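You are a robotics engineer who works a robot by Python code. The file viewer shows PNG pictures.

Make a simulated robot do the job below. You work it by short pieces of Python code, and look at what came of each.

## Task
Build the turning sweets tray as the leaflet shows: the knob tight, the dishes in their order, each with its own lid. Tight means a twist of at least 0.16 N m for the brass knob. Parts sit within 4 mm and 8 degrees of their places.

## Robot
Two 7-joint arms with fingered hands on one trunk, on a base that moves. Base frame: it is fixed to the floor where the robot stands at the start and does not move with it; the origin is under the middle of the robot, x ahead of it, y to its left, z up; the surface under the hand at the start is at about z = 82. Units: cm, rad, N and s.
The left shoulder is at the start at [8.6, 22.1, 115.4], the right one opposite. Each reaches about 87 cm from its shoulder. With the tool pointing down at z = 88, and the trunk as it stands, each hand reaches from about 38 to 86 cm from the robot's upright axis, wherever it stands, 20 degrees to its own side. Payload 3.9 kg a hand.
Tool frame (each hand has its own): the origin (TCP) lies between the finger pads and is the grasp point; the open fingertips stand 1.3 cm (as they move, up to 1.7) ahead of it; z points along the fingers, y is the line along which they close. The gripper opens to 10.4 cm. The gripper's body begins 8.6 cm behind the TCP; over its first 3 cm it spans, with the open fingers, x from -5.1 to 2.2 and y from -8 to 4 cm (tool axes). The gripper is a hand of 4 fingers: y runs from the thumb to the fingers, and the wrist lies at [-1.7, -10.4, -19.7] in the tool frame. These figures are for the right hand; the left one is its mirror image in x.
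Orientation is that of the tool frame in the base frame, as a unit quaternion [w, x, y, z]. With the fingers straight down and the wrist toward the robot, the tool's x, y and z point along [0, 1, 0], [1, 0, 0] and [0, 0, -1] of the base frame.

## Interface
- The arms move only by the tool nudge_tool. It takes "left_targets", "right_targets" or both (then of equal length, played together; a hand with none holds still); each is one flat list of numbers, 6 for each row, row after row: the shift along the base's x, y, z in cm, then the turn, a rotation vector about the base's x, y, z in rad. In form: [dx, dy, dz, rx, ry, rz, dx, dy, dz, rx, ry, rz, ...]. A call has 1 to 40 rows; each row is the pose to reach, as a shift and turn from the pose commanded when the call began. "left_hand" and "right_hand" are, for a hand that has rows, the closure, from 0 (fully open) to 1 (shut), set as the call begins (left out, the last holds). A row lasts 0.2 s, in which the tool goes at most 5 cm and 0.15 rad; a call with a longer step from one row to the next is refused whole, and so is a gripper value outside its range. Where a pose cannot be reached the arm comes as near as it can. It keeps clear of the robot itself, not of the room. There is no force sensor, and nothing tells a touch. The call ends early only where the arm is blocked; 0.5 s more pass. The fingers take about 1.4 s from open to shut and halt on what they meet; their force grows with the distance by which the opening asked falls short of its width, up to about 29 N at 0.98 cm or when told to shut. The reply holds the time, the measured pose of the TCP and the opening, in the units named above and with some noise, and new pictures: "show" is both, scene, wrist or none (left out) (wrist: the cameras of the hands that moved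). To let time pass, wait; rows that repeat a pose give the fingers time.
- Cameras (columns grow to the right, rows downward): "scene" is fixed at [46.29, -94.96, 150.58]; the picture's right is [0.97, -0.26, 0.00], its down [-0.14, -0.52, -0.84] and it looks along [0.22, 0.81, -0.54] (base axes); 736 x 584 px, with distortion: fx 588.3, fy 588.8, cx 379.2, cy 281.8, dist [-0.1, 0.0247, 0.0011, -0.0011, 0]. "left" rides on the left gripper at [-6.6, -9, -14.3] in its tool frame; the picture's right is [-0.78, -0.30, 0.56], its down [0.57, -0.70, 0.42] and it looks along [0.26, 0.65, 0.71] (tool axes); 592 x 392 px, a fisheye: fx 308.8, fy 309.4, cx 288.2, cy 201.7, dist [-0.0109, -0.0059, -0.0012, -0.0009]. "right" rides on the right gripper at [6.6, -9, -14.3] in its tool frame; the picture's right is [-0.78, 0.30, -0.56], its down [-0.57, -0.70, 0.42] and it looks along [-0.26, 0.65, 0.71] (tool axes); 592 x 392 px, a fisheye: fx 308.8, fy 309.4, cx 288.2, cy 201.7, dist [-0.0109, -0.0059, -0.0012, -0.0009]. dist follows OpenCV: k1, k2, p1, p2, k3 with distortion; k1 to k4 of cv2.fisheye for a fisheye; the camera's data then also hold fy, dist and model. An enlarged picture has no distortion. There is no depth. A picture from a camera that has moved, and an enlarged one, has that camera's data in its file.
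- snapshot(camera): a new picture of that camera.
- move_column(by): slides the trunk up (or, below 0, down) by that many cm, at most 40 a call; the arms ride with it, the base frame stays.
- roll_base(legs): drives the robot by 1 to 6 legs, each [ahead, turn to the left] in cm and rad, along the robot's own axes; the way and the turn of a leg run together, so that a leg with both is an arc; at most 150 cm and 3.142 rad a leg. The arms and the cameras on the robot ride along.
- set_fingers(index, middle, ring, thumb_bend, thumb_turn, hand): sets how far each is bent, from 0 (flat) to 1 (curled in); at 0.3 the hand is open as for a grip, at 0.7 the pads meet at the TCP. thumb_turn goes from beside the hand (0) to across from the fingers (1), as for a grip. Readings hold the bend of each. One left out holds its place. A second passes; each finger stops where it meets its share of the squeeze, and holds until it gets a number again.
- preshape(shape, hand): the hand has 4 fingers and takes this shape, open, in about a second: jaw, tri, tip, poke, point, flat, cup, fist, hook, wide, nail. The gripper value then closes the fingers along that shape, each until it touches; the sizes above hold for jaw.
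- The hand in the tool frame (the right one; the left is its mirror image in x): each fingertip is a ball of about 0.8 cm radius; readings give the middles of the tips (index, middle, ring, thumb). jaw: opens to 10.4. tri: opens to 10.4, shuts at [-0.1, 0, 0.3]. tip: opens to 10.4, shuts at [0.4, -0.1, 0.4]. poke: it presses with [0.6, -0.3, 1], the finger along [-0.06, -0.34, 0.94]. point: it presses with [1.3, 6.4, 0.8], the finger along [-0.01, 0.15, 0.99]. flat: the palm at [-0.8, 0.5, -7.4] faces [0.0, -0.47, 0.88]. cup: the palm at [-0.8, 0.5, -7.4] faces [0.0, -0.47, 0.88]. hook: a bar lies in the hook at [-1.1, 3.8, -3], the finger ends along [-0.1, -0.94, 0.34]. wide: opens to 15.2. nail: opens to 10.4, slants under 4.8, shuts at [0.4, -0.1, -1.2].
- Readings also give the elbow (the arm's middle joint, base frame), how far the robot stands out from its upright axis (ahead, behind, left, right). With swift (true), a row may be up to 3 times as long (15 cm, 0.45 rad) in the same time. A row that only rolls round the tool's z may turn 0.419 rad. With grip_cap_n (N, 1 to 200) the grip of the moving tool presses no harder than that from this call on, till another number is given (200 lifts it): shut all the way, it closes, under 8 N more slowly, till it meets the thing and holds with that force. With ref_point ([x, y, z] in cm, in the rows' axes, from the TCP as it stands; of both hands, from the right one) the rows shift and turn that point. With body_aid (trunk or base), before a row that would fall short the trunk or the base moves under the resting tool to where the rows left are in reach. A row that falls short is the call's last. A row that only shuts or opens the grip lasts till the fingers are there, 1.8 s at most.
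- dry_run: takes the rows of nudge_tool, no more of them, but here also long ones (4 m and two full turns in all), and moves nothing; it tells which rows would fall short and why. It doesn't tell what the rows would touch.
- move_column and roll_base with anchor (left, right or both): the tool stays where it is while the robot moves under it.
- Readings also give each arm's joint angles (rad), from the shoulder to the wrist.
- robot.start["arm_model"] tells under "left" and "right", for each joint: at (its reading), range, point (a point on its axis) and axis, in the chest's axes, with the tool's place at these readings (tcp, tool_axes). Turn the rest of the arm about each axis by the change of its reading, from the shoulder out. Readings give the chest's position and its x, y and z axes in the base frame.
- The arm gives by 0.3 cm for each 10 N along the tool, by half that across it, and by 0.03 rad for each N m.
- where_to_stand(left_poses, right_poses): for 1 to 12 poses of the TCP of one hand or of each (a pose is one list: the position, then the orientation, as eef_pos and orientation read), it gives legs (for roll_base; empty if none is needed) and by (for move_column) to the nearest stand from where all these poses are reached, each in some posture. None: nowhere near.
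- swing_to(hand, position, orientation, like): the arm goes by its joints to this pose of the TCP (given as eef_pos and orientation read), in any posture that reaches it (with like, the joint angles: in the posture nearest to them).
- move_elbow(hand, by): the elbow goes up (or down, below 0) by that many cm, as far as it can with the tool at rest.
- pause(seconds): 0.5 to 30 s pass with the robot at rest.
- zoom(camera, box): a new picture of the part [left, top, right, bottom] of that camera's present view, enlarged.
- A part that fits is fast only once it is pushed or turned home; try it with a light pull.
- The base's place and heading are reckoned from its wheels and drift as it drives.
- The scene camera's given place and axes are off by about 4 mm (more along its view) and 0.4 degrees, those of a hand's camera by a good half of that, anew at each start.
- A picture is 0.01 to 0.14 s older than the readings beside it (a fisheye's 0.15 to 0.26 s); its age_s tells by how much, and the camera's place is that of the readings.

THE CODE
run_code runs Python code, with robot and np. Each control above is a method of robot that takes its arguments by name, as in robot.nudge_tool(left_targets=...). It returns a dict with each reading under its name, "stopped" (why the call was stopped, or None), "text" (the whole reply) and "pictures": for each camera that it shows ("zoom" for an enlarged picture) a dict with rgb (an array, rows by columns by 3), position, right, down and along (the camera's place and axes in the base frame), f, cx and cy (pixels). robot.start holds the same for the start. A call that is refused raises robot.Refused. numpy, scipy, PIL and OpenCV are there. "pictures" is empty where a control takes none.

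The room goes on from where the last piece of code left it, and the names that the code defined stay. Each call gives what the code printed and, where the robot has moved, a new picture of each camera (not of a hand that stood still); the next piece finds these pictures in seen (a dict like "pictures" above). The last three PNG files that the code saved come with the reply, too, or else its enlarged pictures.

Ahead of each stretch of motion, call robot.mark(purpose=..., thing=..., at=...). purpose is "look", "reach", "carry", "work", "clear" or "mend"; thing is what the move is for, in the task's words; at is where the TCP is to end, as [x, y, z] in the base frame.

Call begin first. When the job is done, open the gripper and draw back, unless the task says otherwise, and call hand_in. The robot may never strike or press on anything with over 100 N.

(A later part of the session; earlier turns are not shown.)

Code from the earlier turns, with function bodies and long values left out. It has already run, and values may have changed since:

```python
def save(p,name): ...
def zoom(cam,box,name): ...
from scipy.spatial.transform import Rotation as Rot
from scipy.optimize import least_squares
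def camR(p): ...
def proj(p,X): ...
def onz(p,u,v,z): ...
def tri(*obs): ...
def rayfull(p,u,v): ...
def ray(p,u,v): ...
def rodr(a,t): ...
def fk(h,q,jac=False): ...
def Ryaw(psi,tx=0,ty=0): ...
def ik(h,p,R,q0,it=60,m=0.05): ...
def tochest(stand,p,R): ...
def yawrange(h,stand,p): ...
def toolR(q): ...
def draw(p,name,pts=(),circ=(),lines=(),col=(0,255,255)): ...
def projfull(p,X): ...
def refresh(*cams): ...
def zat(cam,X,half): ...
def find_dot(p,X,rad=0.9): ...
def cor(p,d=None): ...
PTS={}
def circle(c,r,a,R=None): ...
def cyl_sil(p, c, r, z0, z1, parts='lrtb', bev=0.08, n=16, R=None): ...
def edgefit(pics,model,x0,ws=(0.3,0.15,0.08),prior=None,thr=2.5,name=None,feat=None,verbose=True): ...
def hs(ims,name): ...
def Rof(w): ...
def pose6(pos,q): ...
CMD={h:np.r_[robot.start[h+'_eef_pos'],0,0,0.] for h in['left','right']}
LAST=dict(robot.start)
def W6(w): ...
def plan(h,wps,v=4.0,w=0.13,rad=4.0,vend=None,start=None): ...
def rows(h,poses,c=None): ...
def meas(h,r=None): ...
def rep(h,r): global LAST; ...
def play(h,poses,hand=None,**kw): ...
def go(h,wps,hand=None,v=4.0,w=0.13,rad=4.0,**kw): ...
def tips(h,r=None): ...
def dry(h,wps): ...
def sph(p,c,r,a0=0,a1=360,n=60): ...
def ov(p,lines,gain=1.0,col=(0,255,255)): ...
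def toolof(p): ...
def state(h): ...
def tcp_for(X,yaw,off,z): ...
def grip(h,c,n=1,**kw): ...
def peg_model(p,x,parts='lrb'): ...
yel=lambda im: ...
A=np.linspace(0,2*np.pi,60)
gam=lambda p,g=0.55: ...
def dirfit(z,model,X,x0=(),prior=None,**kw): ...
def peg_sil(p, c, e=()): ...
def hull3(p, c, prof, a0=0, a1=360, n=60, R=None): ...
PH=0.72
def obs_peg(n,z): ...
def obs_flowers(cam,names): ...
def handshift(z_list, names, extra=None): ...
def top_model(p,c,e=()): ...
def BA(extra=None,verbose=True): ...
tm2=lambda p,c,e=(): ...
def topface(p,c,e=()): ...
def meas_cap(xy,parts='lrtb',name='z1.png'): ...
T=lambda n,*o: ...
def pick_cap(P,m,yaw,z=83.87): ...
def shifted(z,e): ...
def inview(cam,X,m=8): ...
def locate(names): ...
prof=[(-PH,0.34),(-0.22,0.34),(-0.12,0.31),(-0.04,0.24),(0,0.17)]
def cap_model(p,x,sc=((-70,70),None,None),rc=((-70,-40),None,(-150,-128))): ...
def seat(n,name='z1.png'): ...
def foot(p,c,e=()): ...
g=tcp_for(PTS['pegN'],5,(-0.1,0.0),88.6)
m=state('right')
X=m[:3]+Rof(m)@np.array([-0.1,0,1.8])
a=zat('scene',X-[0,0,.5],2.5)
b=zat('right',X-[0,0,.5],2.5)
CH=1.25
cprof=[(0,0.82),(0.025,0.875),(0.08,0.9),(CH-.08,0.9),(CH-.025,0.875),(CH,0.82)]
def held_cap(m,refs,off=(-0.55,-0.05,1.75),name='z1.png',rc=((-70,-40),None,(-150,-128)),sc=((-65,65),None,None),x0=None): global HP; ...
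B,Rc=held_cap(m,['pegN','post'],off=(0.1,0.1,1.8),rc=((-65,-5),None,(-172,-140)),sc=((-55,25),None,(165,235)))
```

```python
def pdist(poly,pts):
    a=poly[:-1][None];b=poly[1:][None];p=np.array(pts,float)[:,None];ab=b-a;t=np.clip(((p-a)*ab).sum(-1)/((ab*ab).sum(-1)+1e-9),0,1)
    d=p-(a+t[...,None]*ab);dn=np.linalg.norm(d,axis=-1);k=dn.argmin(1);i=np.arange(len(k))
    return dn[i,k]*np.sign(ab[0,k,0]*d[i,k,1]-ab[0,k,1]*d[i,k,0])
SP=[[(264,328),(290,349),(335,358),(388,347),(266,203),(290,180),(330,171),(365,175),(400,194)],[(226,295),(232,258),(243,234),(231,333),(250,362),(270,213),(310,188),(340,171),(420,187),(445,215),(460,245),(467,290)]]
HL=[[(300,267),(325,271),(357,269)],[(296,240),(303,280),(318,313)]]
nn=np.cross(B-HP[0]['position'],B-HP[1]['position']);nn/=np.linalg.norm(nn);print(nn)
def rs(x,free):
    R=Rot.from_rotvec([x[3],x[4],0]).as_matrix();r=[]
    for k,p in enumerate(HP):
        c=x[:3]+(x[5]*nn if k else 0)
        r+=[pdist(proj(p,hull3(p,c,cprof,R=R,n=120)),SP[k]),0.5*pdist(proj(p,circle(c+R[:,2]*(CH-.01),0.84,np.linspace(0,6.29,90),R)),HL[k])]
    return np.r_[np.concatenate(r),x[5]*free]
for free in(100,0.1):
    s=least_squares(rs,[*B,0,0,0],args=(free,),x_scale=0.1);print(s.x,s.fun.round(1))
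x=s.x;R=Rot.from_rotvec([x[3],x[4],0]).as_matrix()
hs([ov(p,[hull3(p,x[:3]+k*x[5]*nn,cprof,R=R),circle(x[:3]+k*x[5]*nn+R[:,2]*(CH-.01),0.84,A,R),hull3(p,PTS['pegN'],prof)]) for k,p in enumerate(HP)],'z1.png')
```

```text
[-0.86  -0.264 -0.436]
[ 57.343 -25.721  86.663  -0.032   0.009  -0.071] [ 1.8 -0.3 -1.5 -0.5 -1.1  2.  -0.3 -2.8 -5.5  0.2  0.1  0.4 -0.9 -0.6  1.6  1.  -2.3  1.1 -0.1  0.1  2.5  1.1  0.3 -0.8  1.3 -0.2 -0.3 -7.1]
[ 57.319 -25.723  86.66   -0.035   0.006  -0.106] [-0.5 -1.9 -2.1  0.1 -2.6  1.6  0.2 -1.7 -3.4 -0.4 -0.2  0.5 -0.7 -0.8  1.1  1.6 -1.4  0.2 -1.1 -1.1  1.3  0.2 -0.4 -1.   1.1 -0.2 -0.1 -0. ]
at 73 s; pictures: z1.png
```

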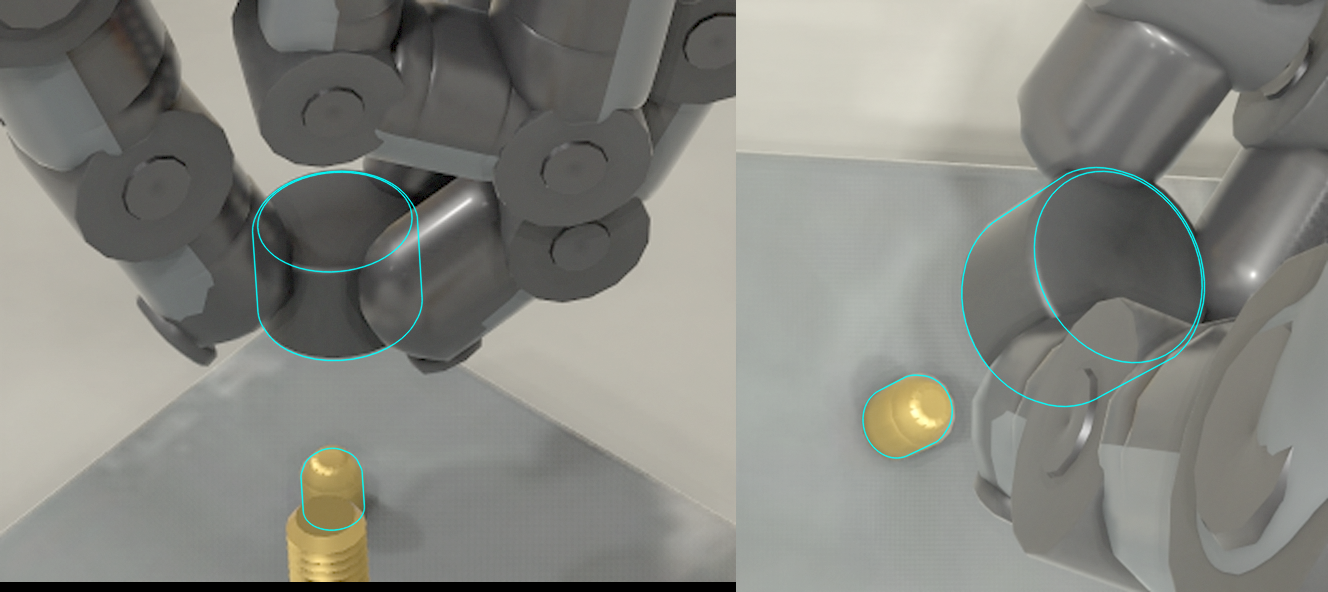

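```python
nn=np.array([0,0,1.]);s=least_squares(rs,[*B,0,0,0],args=(0.1,),x_scale=0.1);print(s.x);x=s.x
B=x[:3];qcap=(x[:3]+x[5]*nn-HP[1]['position'])@camR(HP[1])
d=PTS['pegN']-B;c=CMD['right'].copy()+[d[0],d[1],0,0,0,0]
play('right',[c+[0,0,z,0,0,0] for z in(-0.5,-1.3,d[2]+0.35,d[2]+0.25,d[2]+0.25)])
refresh('scene','right');m=state('right')
def rigid_cap(refs,q,sc,rng=None,name='z1.png'):
    ob,nm=locate(refs);b=ob[0][0];Xn=cor(b)['position']+camR(cor(b))@q
    e=handshift(ob,nm);X=Xn+e[:3]
    a=zat('scene',X+[0,0,.5],1.6)
    u,y=dirfit(gam(a),lambda p,c,t:sum([cap_model(p,np.r_[c,0,0],sc=k) for k in sc],[]),X,ws=(0.2,0.1,0.06),thr=1.5,name='z3.png')
    o,d=ray(cor(a),*u)
    e=handshift(ob,nm,extra=lambda e:np.cross(Xn+e[:3]+np.cross(e[3:],Xn-b['position'])-o,d)/0.03)
    X=Xn+e[:3]+np.cross(e[3:],Xn-b['position']);print('e',e,'cap',X,'miss',np.linalg.norm(np.cross(X-o,d)).round(3))
    b=zat('right',X+[0,0,.5],1.6)
    hs([ov(gam(p),[hull3(p,X,cprof)]) for p in(cor(a),shifted(b,e))],name);return X
B=rigid_cap(['post','pegW'],qcap,[((-58,-35),None,(165,235))]);print(PTS['pegN']-B)
```

```text
[ 57.331 -25.657  86.6    -0.035   0.008   0.219]
right t 74.5 cmd [ 56.83 -25.95  86.85   5.     0.     0.  ] err [ 0.18 -0.12  0.02 -0.22 -0.23 -0.25] w 0.83 stop None
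   ["right joints allow a turn about the tool's z of: [2.094, -3.665]"]
err [ 0.13 -0.11  0.11 -0.23 -0.3   0.01]
post seen off by [ 0.26 -0.38  0.  ]
not in view pegW
fit [-0.058 -0.082] n [26] med 0.005
e [-0.02   0.034 -0.244  0.001  0.001 -0.   ] cap [ 57.073 -25.975  84.903] miss 0.007
[ 0.013  0.121 -0.305]
at 74 s; pictures: scene, right, z3.png, z1.png
```

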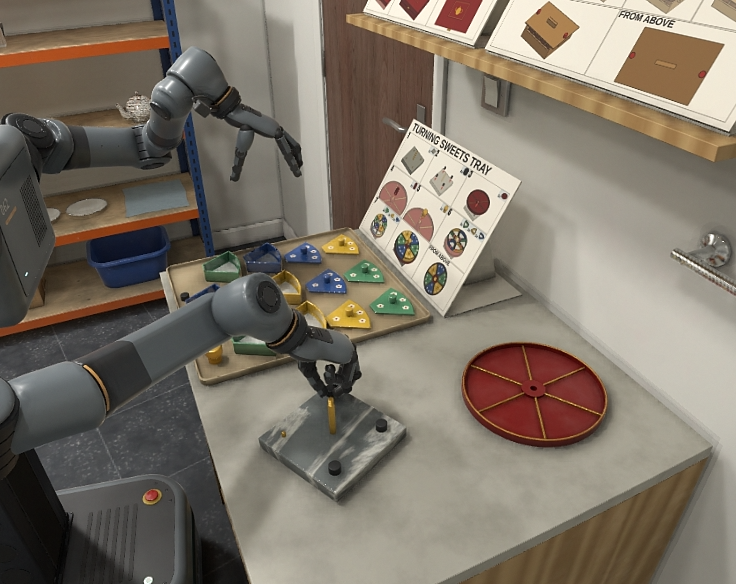

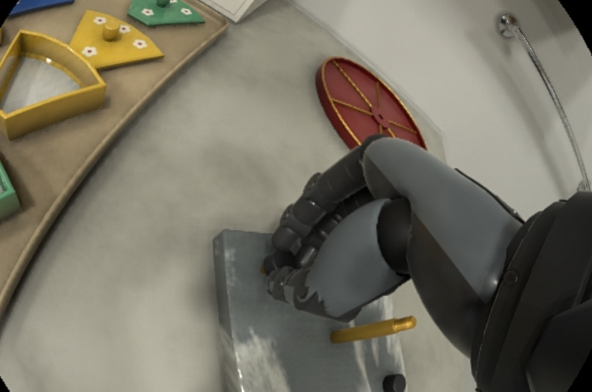

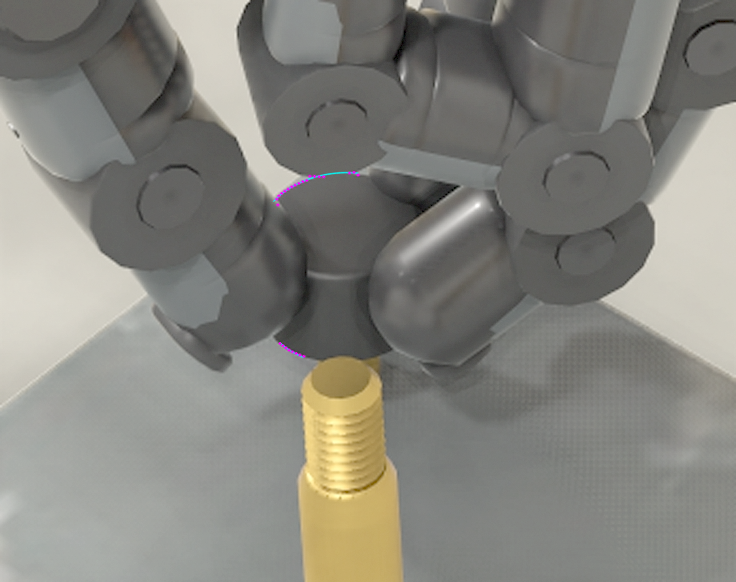

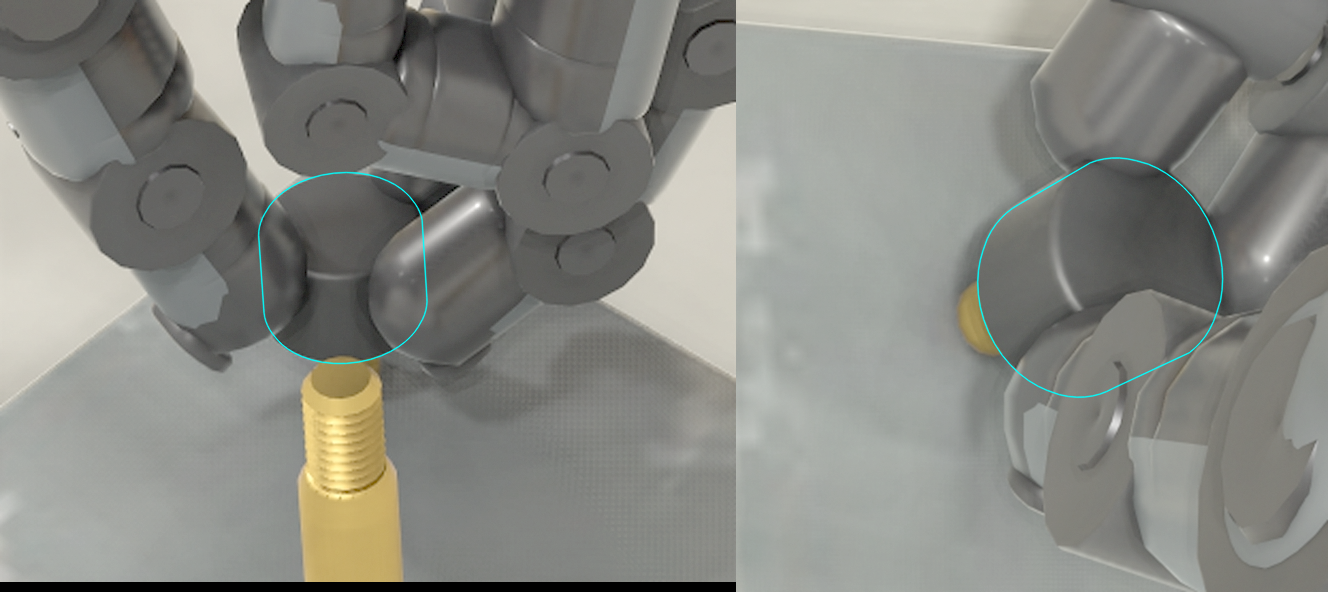

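```python
def home_cap(n,d):
    robot.mark(purpose='work',thing='press black cap home on its peg',at=[float(CMD['right'][0]+d[0]),float(CMD['right'][1]+d[1]),85.0])
    c=CMD['right'].copy()+[d[0],d[1],0,0,0,0];zn=c[2]+d[2]-0.72;c[2]=0;z0=CMD['right'][2]
    r=play('right',[c+[0,0,z,0,0,0] for z in np.linspace(z0,zn-0.3,6)[1:]]);print(r['right_fingertips'])
    refresh('scene');seat(n,'z2.png');return c,zn
c,zn=home_cap('pegN',PTS['pegN']-B);print(zn)
```

```text
right t 75.7 cmd [ 56.84 -25.83  85.52   5.     0.     0.  ] err [ 0.1  -0.05  0.3  -0.22 -0.08 -0.08] w 0.72 stop None
   ["right joints allow a turn about the tool's z of: [2.094, -3.665]"]
[[0.81, 1.49, 0.54], [-1.13, 0.78, 0.4], [-3.0, -0.44, -6.39], [-0.03, -1.28, 0.25]]
85.82198468624382
at 76 s; pictures: scene, right, z2.png
```

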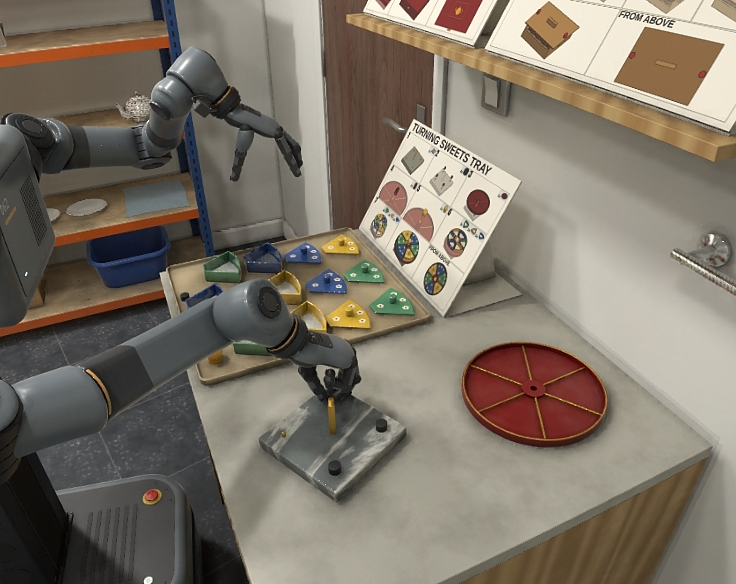

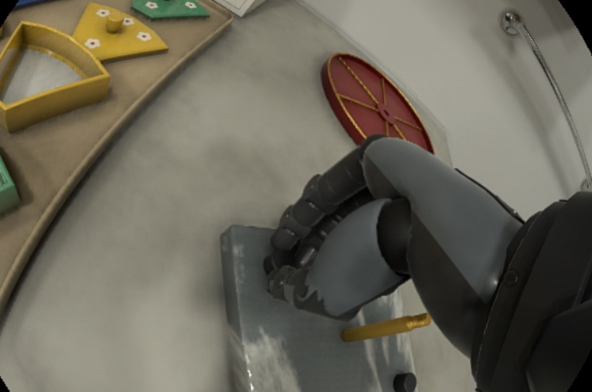

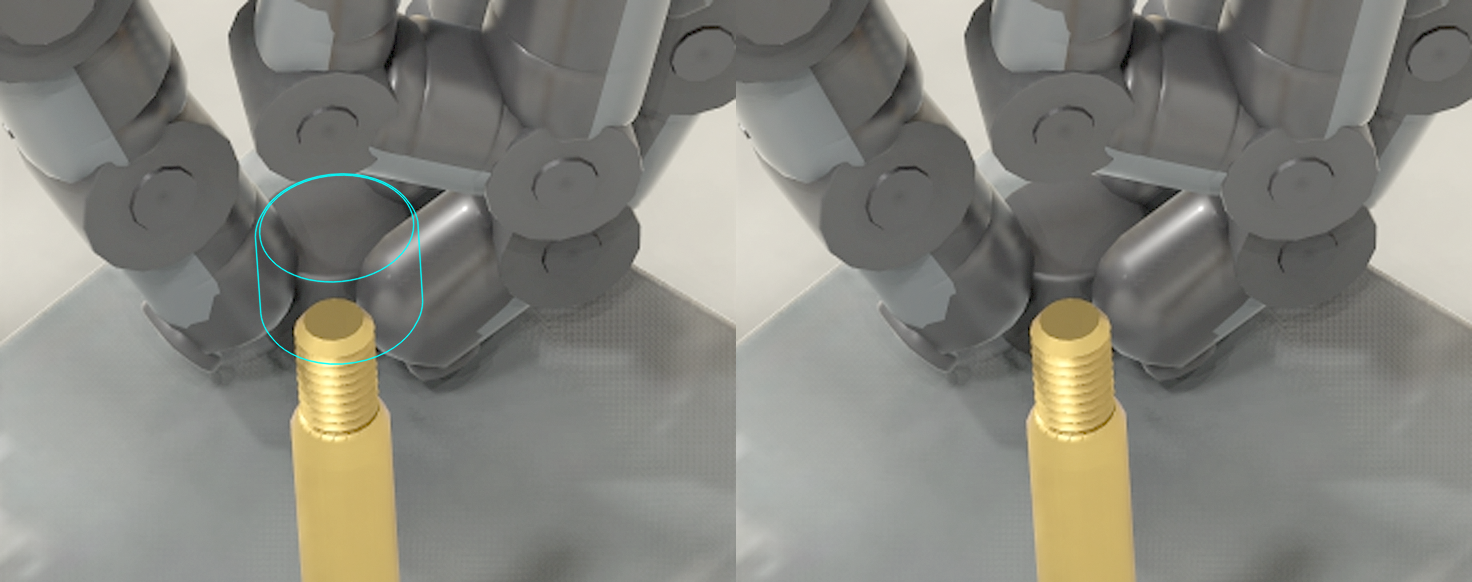

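```python
def hard_press(n,xy):
    c=np.array([xy[0],xy[1],0,5,0,0.]);c0=CMD['right'].copy()
    play('right',[c0+[0,0,0.25,0,0,0],c+[0,0,86.0,0,0,0]],hand=0.785,grip_cap_n=20)
    r=play('right',[c+[0,0,z,0,0,0] for z in(86.0,85.97)],hand=1.0);print(r['right_fingertips'])
    r=play('right',[c+[0,0,z,0,0,0] for z in(85.65,85.35,85.05,84.9,84.9)]);print(r['right_fingertips'])
    refresh('scene');seat(n,'z2.png')
    r=play('right',[c+[0,0,z,0,0,0] for z in(85.3,85.6,85.85,86.05,86.2)],hand=1.0,grip_cap_n=2.5);print(r['right_fingertips'])
    refresh('scene','right');seat(n)
hard_press('pegN',[56.92,-25.4])
```

```text
right t 76.7 cmd [ 56.92 -25.4   86.     5.     0.     0.  ] err [-0.03  0.09 -0.11 -0.22  0.08  0.08] w 2.04 stop None
   ["right joints allow a turn about the tool's z of: [2.094, -3.665]"]
right t 78.3 cmd [ 56.92 -25.4   85.97   5.     0.     0.  ] err [-0.1   0.17  0.34 -0.06 -0.01  0.16] w 0.79 stop None
   ["right joints allow a turn about the tool's z of: [2.094, -3.665]"]
[[0.64, 0.55, 0.19], [-1.04, 1.22, 0.26], [-3.03, -0.73, -5.95], [0.22, -0.66, 0.02]]
right t 79.4 cmd [ 56.92 -25.4   84.9    5.     0.     0.  ] err [-0.05  0.18  1.17 -0.13 -0.48 -0.18] w 0.74 stop None
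   ["right joints allow a turn about the tool's z of: [2.094, -3.665]"]
[[0.64, 0.55, 0.19], [-1.04, 1.22, 0.26], [-3.02, -0.46, -6.48], [0.22, -0.66, 0.02]]
right t 80.8 cmd [ 56.92 -25.4   86.2    5.     0.     0.  ] err [ 0.06 -0.08  0.31 -0.06  0.16  0.01] w 0.93 stop None
   ["right joints allow a turn about the tool's z of: [2.094, -3.665]"]
[[0.66, 0.79, 0.37], [-1.06, 1.09, 0.34], [-2.99, -0.58, -6.05], [0.13, -1.02, 0.25]]
at 81 s; pictures: scene, right, z2.png, z1.png
```

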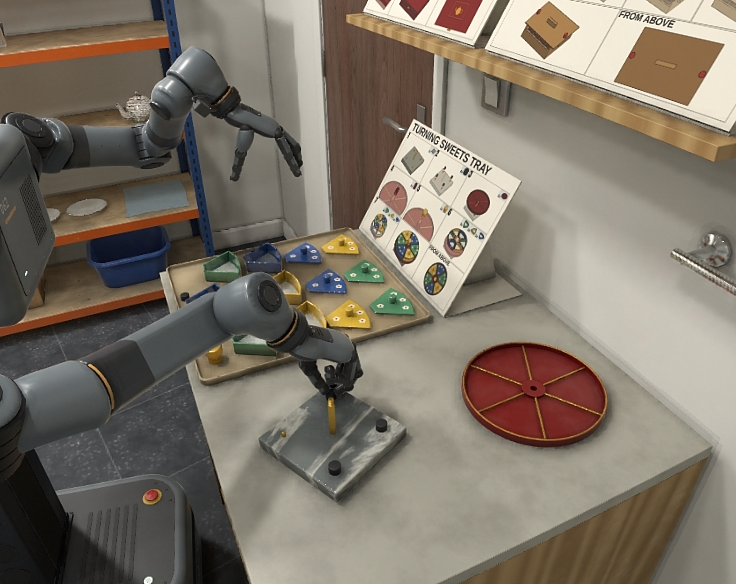

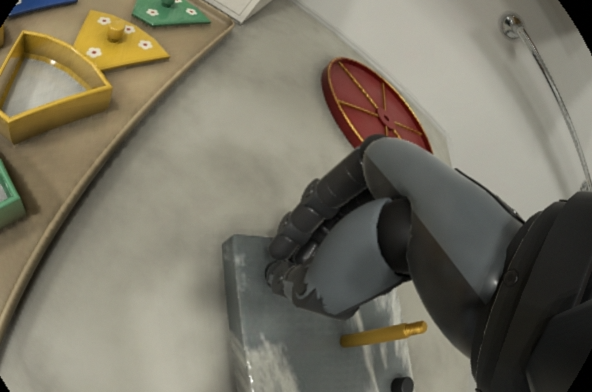

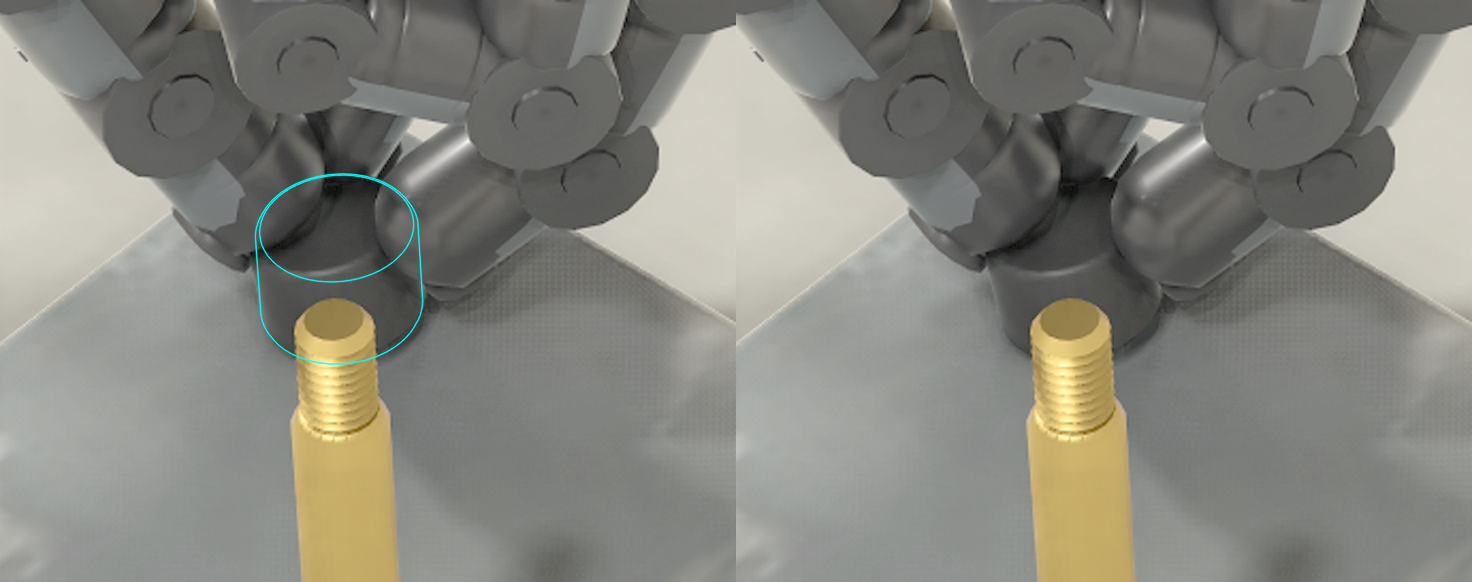

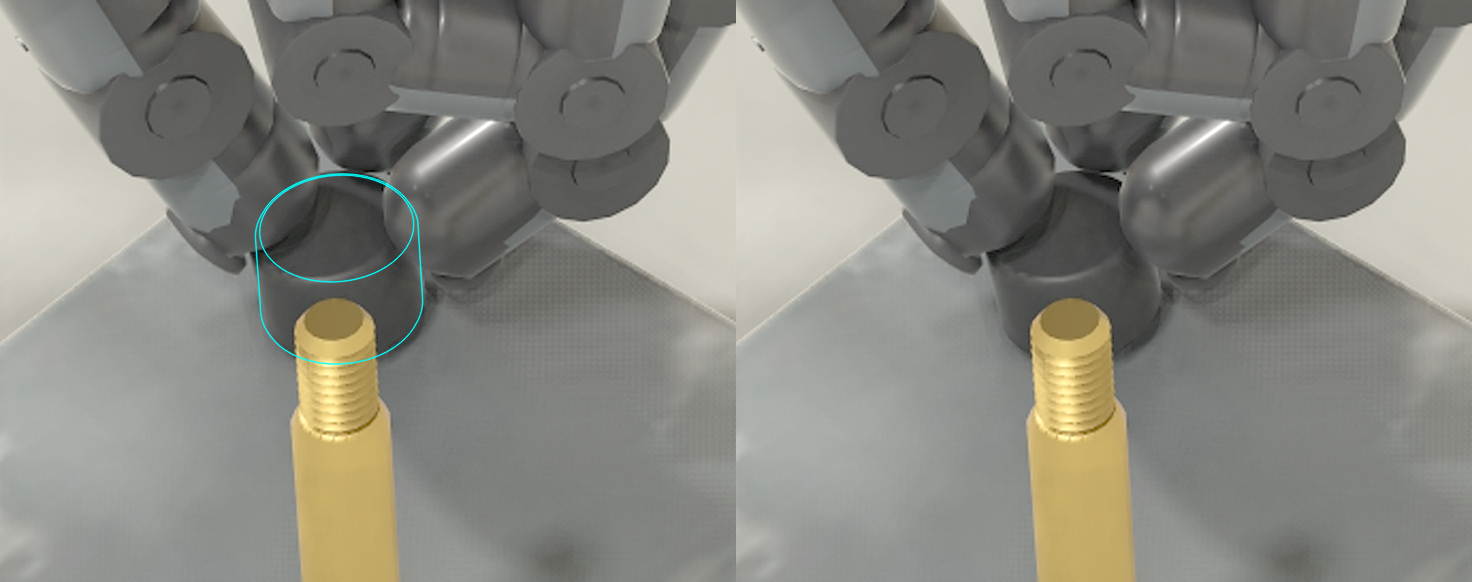

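```python
c=CMD['right'].copy()
r=play('right',[c,c],hand=0.77,grip_cap_n=20);print(r['right_fingertips'])
refresh('scene','right');m=state('right');seat('pegN')
BN=PTS['pegN']-[0,0,PH+0.06]
ob,nm=locate(['post']);b=zat('right',BN+[0,0,.6],1.8);hs([ov(gam(cor(b)),[hull3(cor(b),BN,cprof)]),gam(b)],'z2.png')
```

```text
right t 82.0 cmd [ 56.92 -25.4   86.2    5.     0.     0.  ] err [ 0.12 -0.03  0.13 -0.06  0.16  0.01] w 2.38 stop None
   ["right joints allow a turn about the tool's z of: [2.094, -3.665]"]
[[0.87, 1.87, 0.39], [-1.06, 2.01, 0.37], [-2.92, -0.74, -5.42], [-0.01, -2.1, 0.28]]
err [ 0.14 -0.08  0.1  -0.35  0.05  0.05]
post seen off by [ 0.15 -0.23  0.  ]
at 82 s; pictures: scene, right, z1.png, z2.png
```

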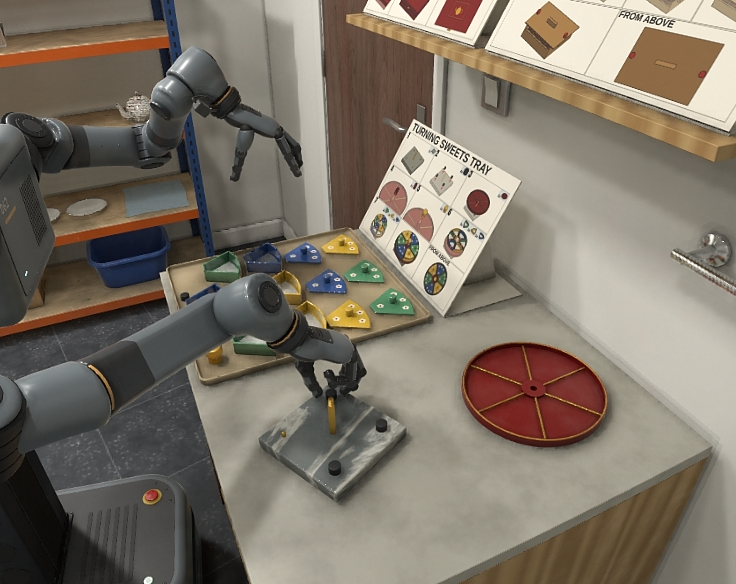

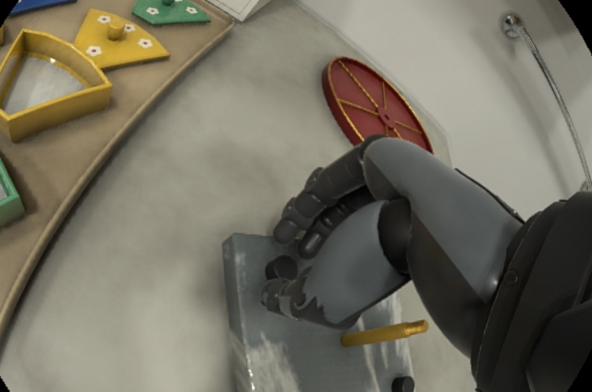

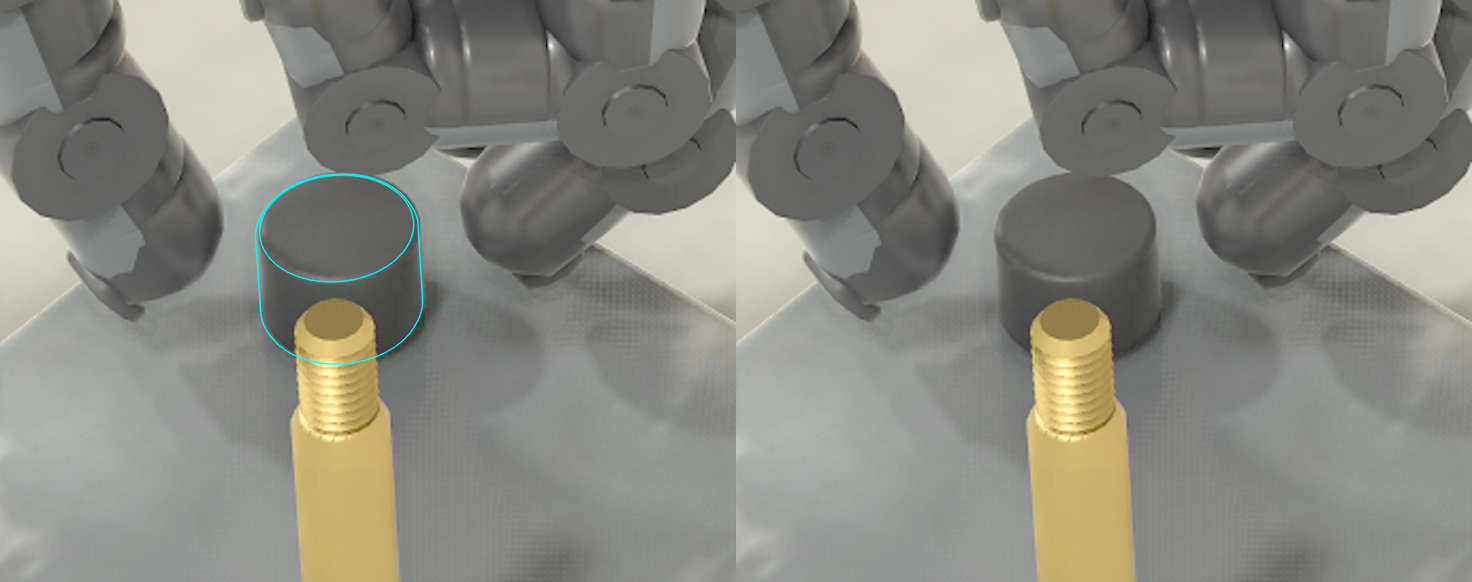

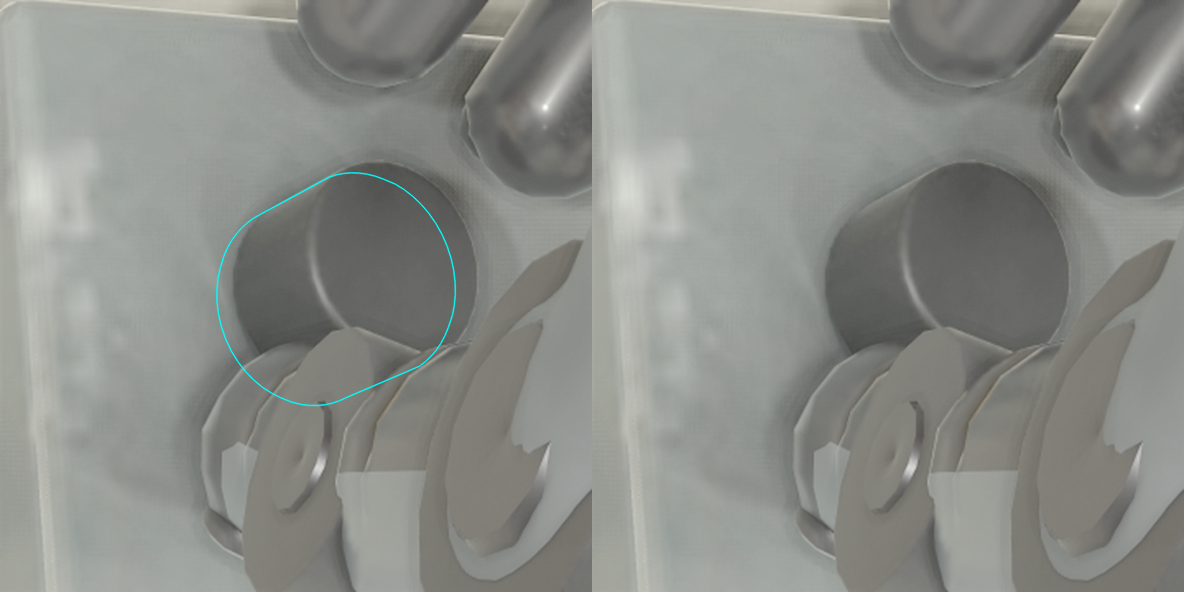

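```python
robot.mark(purpose='mend',thing='third black cap, 1 mm short of home',at=[57.0,-25.5,84.8])
c=np.array([56.98,-25.5,0,5,0,0.])
play('right',[c+[0,0,z,0,0,0] for z in(85.85,85.7)])
r=play('right',[c+[0,0,z,0,0,0] for z in(85.7,85.7)],hand=1.0,grip_cap_n=22);print(r['right_fingertips'])
r=play('right',[c+[0,0,z,0,0,0] for z in(85.4,85.1,84.8,84.7,84.7)]);print(r['right_fingertips'])
refresh('scene');z=seat('pegN')
```

```text
right t 82.6 cmd [ 56.98 -25.5   85.7    5.     0.     0.  ] err [ 0.04 -0.06  0.16 -0.06  0.16  0.01] w 2.38 stop None
   ["right joints allow a turn about the tool's z of: [2.094, -3.665]"]
right t 83.9 cmd [ 56.98 -25.5   85.7    5.     0.     0.  ] err [ 0.13  0.01  0.16 -0.06  0.16  0.01] w 1.0 stop None
   ["right joints allow a turn about the tool's z of: [2.094, -3.665]"]
[[0.76, 1.1, 0.39], [-1.14, 1.19, 0.48], [-2.96, -0.69, -5.81], [-0.05, -1.3, 0.18]]
right t 85.1 cmd [ 56.98 -25.5   84.7    5.     0.     0.  ] err [ 0.02  0.13  0.93 -0.06 -0.48 -0.18] w 0.98 stop None
   ["right joints allow a turn about the tool's z of: [2.094, -3.665]"]
[[0.9, 1.0, 0.33], [-1.06, 1.25, 0.37], [-3.07, -0.57, -6.34], [-0.05, -1.3, 0.18]]
at 85 s; pictures: scene, right, z1.png
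```

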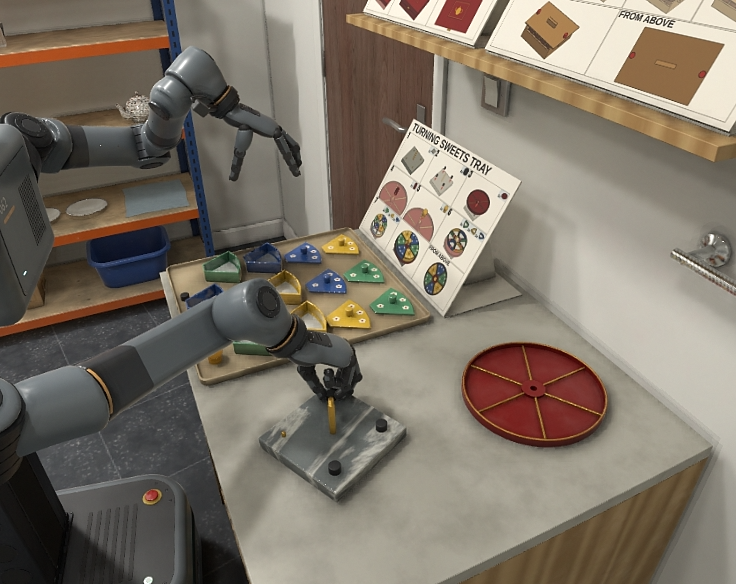

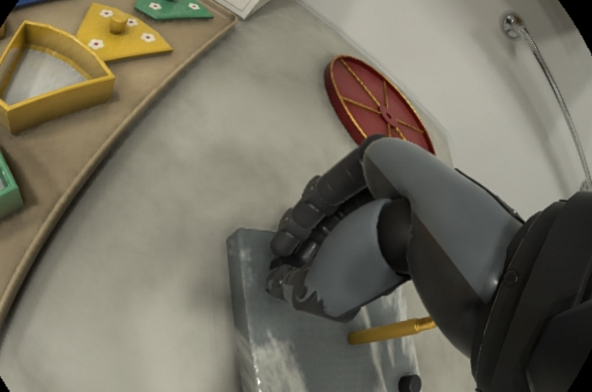

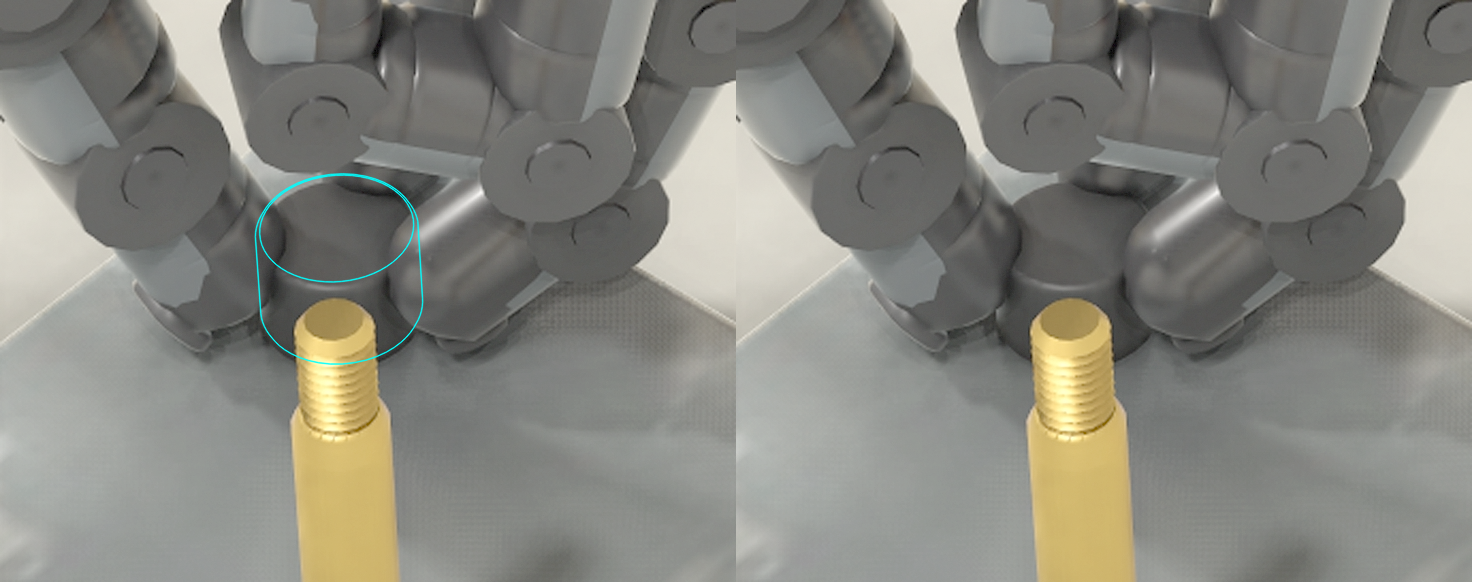

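```python
r=play('right',[c+[0,0,z,0,0,0] for z in(85.1,85.4,85.65,85.85,86.0)],hand=1.0,grip_cap_n=2.5);print(r['right_fingertips'])
refresh('scene');z=seat('pegN')
g=tcp_for([33.57,12.89],82,(-0.1,0.05),87.8)
dry('right',[CMD['right']+[0,0,7,0,0,0],[50,-5,95,35],[40,9,93,72],g,g[:2]+[83.7,82]])
```

```text
right t 86.6 cmd [ 56.98 -25.5   86.     5.     0.     0.  ] err [-0.03 -0.03  0.08 -0.22  0.    0.  ] w 1.04 stop None
   ["right joints allow a turn about the tool's z of: [2.094, -3.665]"]
[[0.87, 1.24, 0.39], [-1.16, 1.3, 0.34], [-3.09, -0.63, -6.09], [-0.04, -1.5, 0.34]]
[np.float64(33.46401453807784), np.float64(12.854403906658929), 83.7, 82] every row is in reach
at 87 s; pictures: scene, right, z1.png
```

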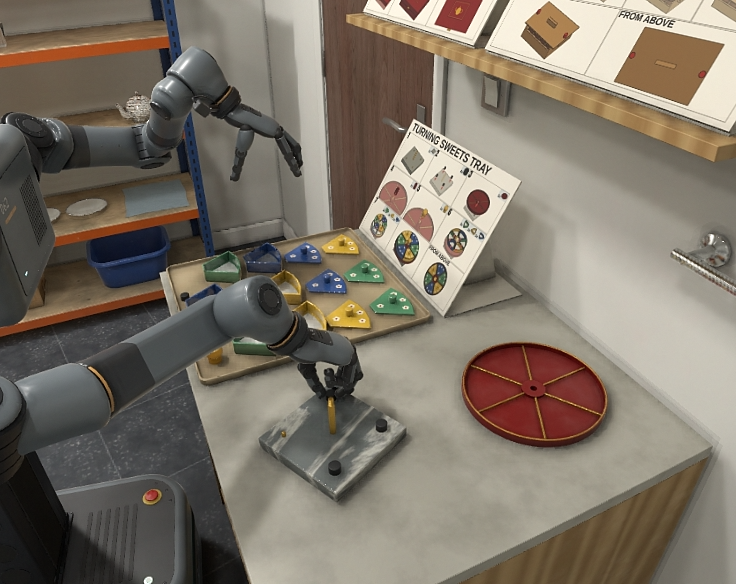

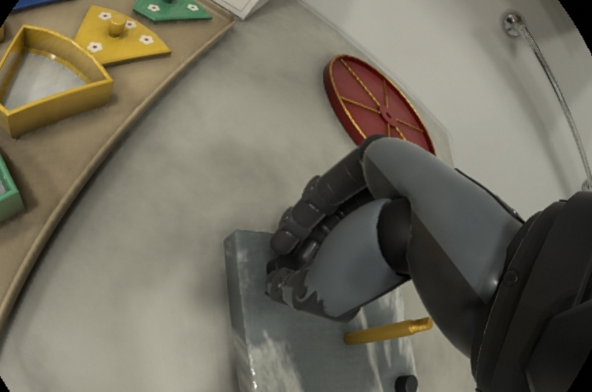

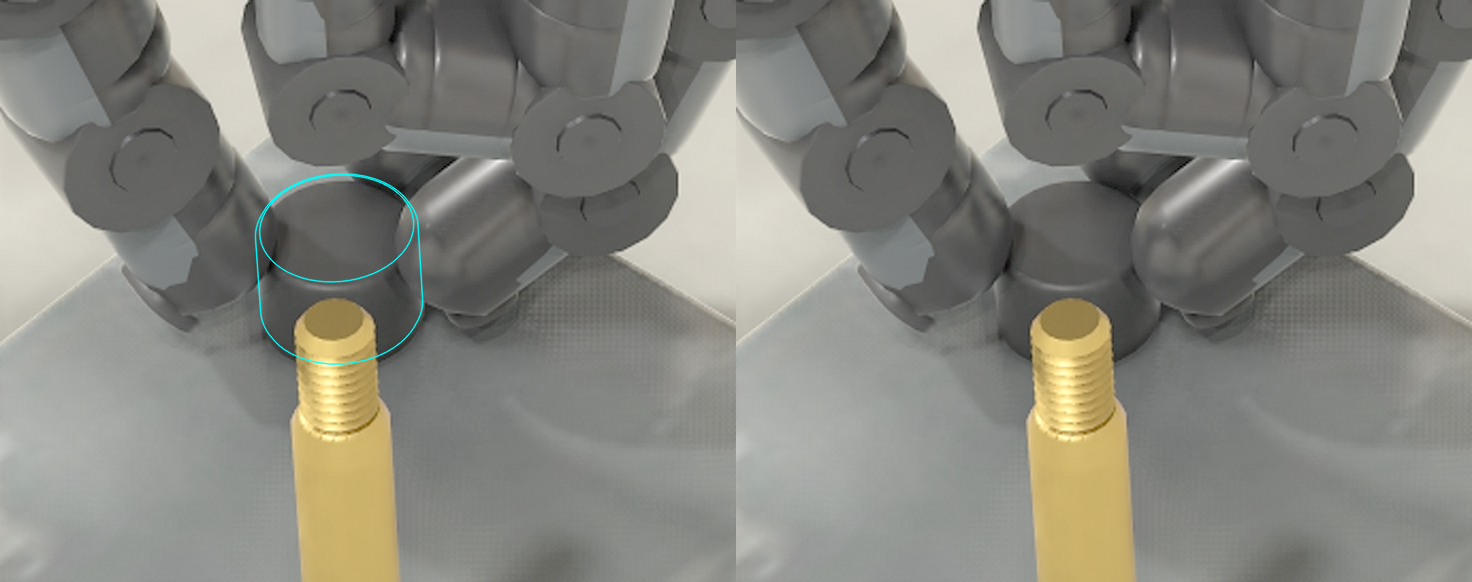

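```python
robot.mark(purpose='reach',thing='fourth black cap',at=[33.46,12.85,83.8])
c=CMD['right'].copy()
P_=plan('right',[c+[0,0,7,0,0,0],[50,-5,95,35],[40,9,93,72],g],rad=5)
play('right',np.vstack([P_,P_[-1]]),hand=0.775,grip_cap_n=10)
P,m=meas_cap([33.57,12.89],parts='lbt')
```

```text
right t 90.5 cmd [33.46 12.85 87.8  82.    0.    0.  ] err [-0.03  0.15  0.21 -0.02 -0.02 -0.23] w 2.48 stop None
   ["right joints allow a turn about the tool's z of: [1.396, -1.222]"]
err [-0.17  0.15  0.31  0.09  0.05 -0.13]
fit [-0.116 -0.176] n [75] med 0.013
cap at [33.745 12.77  82.68 ]
at 90 s; pictures: scene, right, z1.png
```

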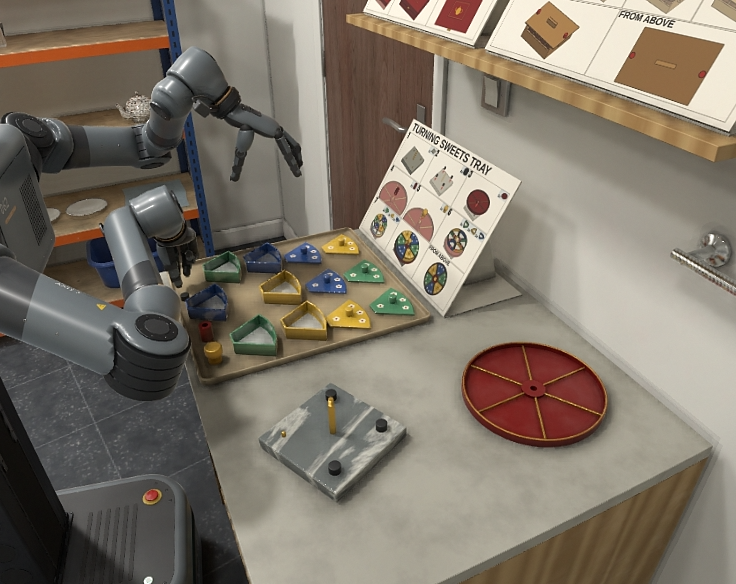

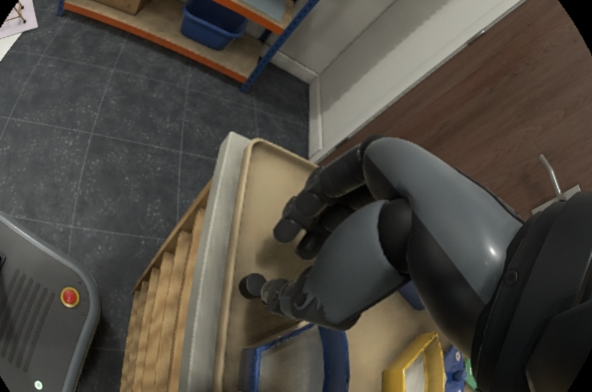

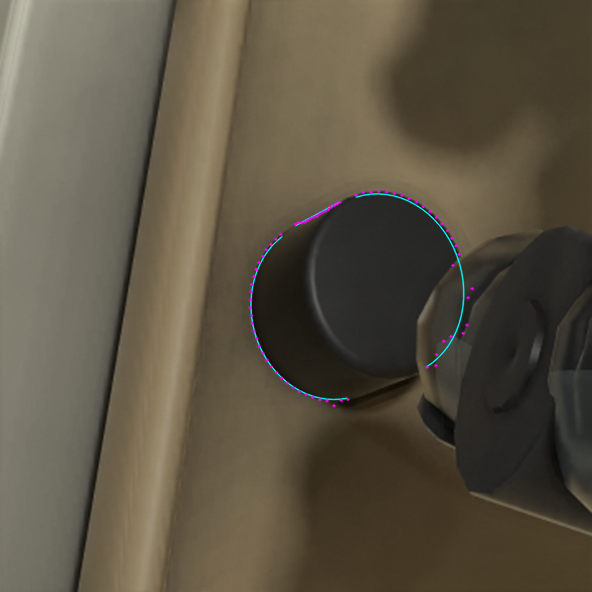

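```python
g=CMD['right']+[0.27,-0.22,0,0,0,0];g[2]=83.76
go('right',[[g[0],g[1],85.8,82],g],v=2.0,rad=1.2)
r=play('right',[CMD['right']]*2,hand=1.0,grip_cap_n=10);print(r['right_fingertips'])
robot.mark(purpose='carry',thing='fourth black cap',at=[48.5,-31.5,85.8])
c=CMD['right'].copy()
r=play('right',[c+[0,0,z,0,0,0] for z in(0.4,1.2,2.6,4.0)]);print(r['right_fingertips'])
refresh('scene','right');m=state('right')
b=zat('right',m[:3]-[0,0,1.4],2);save(gam(b),'z2.png')
```

```text
right t 91.8 cmd [33.73 12.63 83.76 82.    0.    0.  ] err [-0.09  0.05 -0.08 -0.02 -0.02 -0.23] w 2.48 stop None
   ["right joints allow a turn about the tool's z of: [1.396, -3.665]"]
right t 93.5 cmd [33.73 12.63 83.76 82.    0.    0.  ] err [-0.14  0.06 -0.05 -0.02 -0.02 -0.23] w 1.06 stop None
   ["right joints allow a turn about the tool's z of: [1.396, -3.665]"]
[[0.75, 1.25, 0.38], [-1.1, 1.12, 0.26], [-2.91, -0.63, -6.07], [-0.01, -1.35, 0.2]]
right t 94.7 cmd [33.73 12.63 87.76 82.    0.    0.  ] err [-0.21 -0.06  0.06 -0.02 -0.02 -0.23] w 1.02 stop None
   ["right joints allow a turn about the tool's z of: [1.396, -1.222]"]
[[0.75, 1.25, 0.38], [-1.05, 1.11, 0.43], [-2.95, -0.47, -6.4], [-0.01, -1.37, 0.19]]
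err [-0.12 -0.06  0.01  0.03 -0.   -0.21]
at 95 s; pictures: scene, right, z2.png
```

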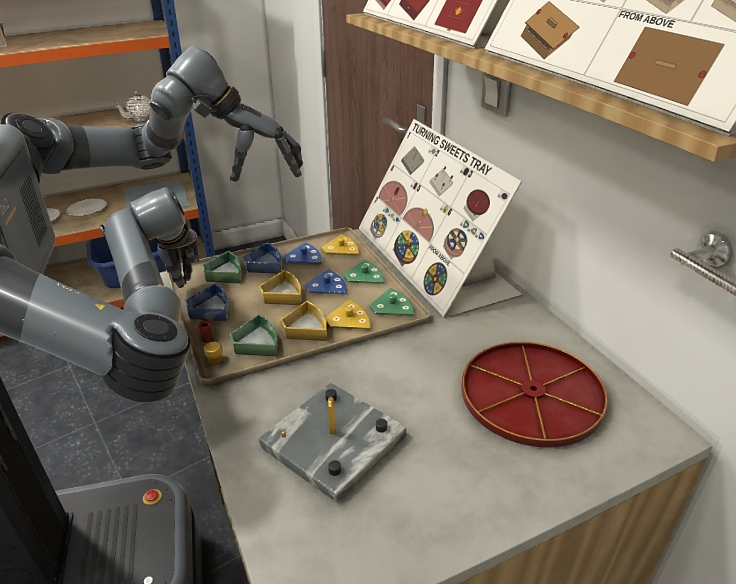

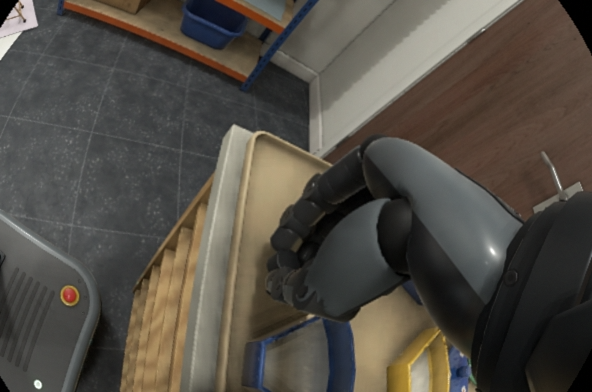

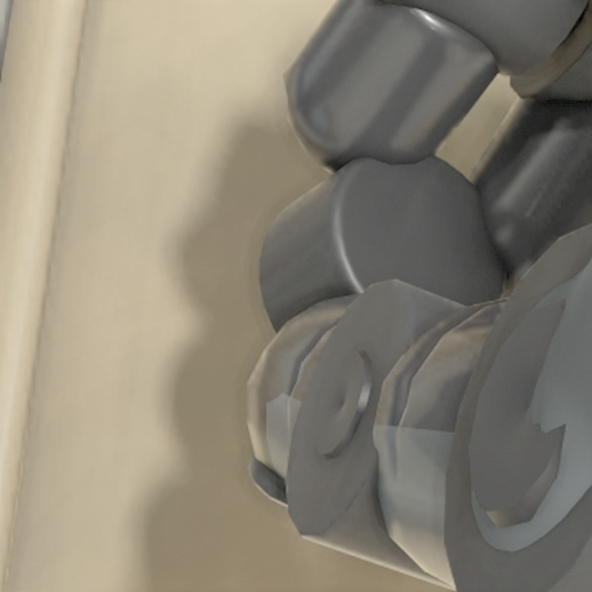

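```python
g=tcp_for(PTS['pegW'],5,(-0.2,0.1),88.2)
W=[[38,9,93,75],[48,-8,95,35],[g[0],g[1]+3,94,8],g];dry('right',W)
P_=plan('right',W,rad=5);play('right',np.vstack([P_,P_[-1],P_[-1]]))
refresh('scene','right');m=state('right')
B,Rc=held_cap(m,['pegW'],off=(-0.2,0.1,1.7),rc=((-65,-15),None,(-165,-138)),sc=((-60,40),None,None));print(PTS['pegW']-B)
```

```text
[np.float64(48.46670895115656), np.float64(-31.77186271782205), 88.2, 5] every row is in reach
right t 98.4 cmd [ 48.47 -31.77  88.2    5.     0.     0.  ] err [-0.08 -0.08  0.03  0.11  0.15  0.17] w 1.01 stop None
   ["right joints allow a turn about the tool's z of: [2.094, -0.349]"]
err [-0.12 -0.01  0.06  0.08  0.22  0.18]
pegW seen off by [0.05 0.05 0.  ]
e [-0.039 -0.047 -0.006 -0.     0.    -0.   ]
fit [ 48.565 -32.001  86.505  -0.001   0.004] n [33, 25] med 0.004
cap bottom [ 48.565 -32.001  86.505] in tool [-0.243  0.201  1.758] axis [0.004 0.001 1.   ]
[ 0.019  0.038 -1.911]
at 98 s; pictures: scene, right, z3.png, z1.png
```

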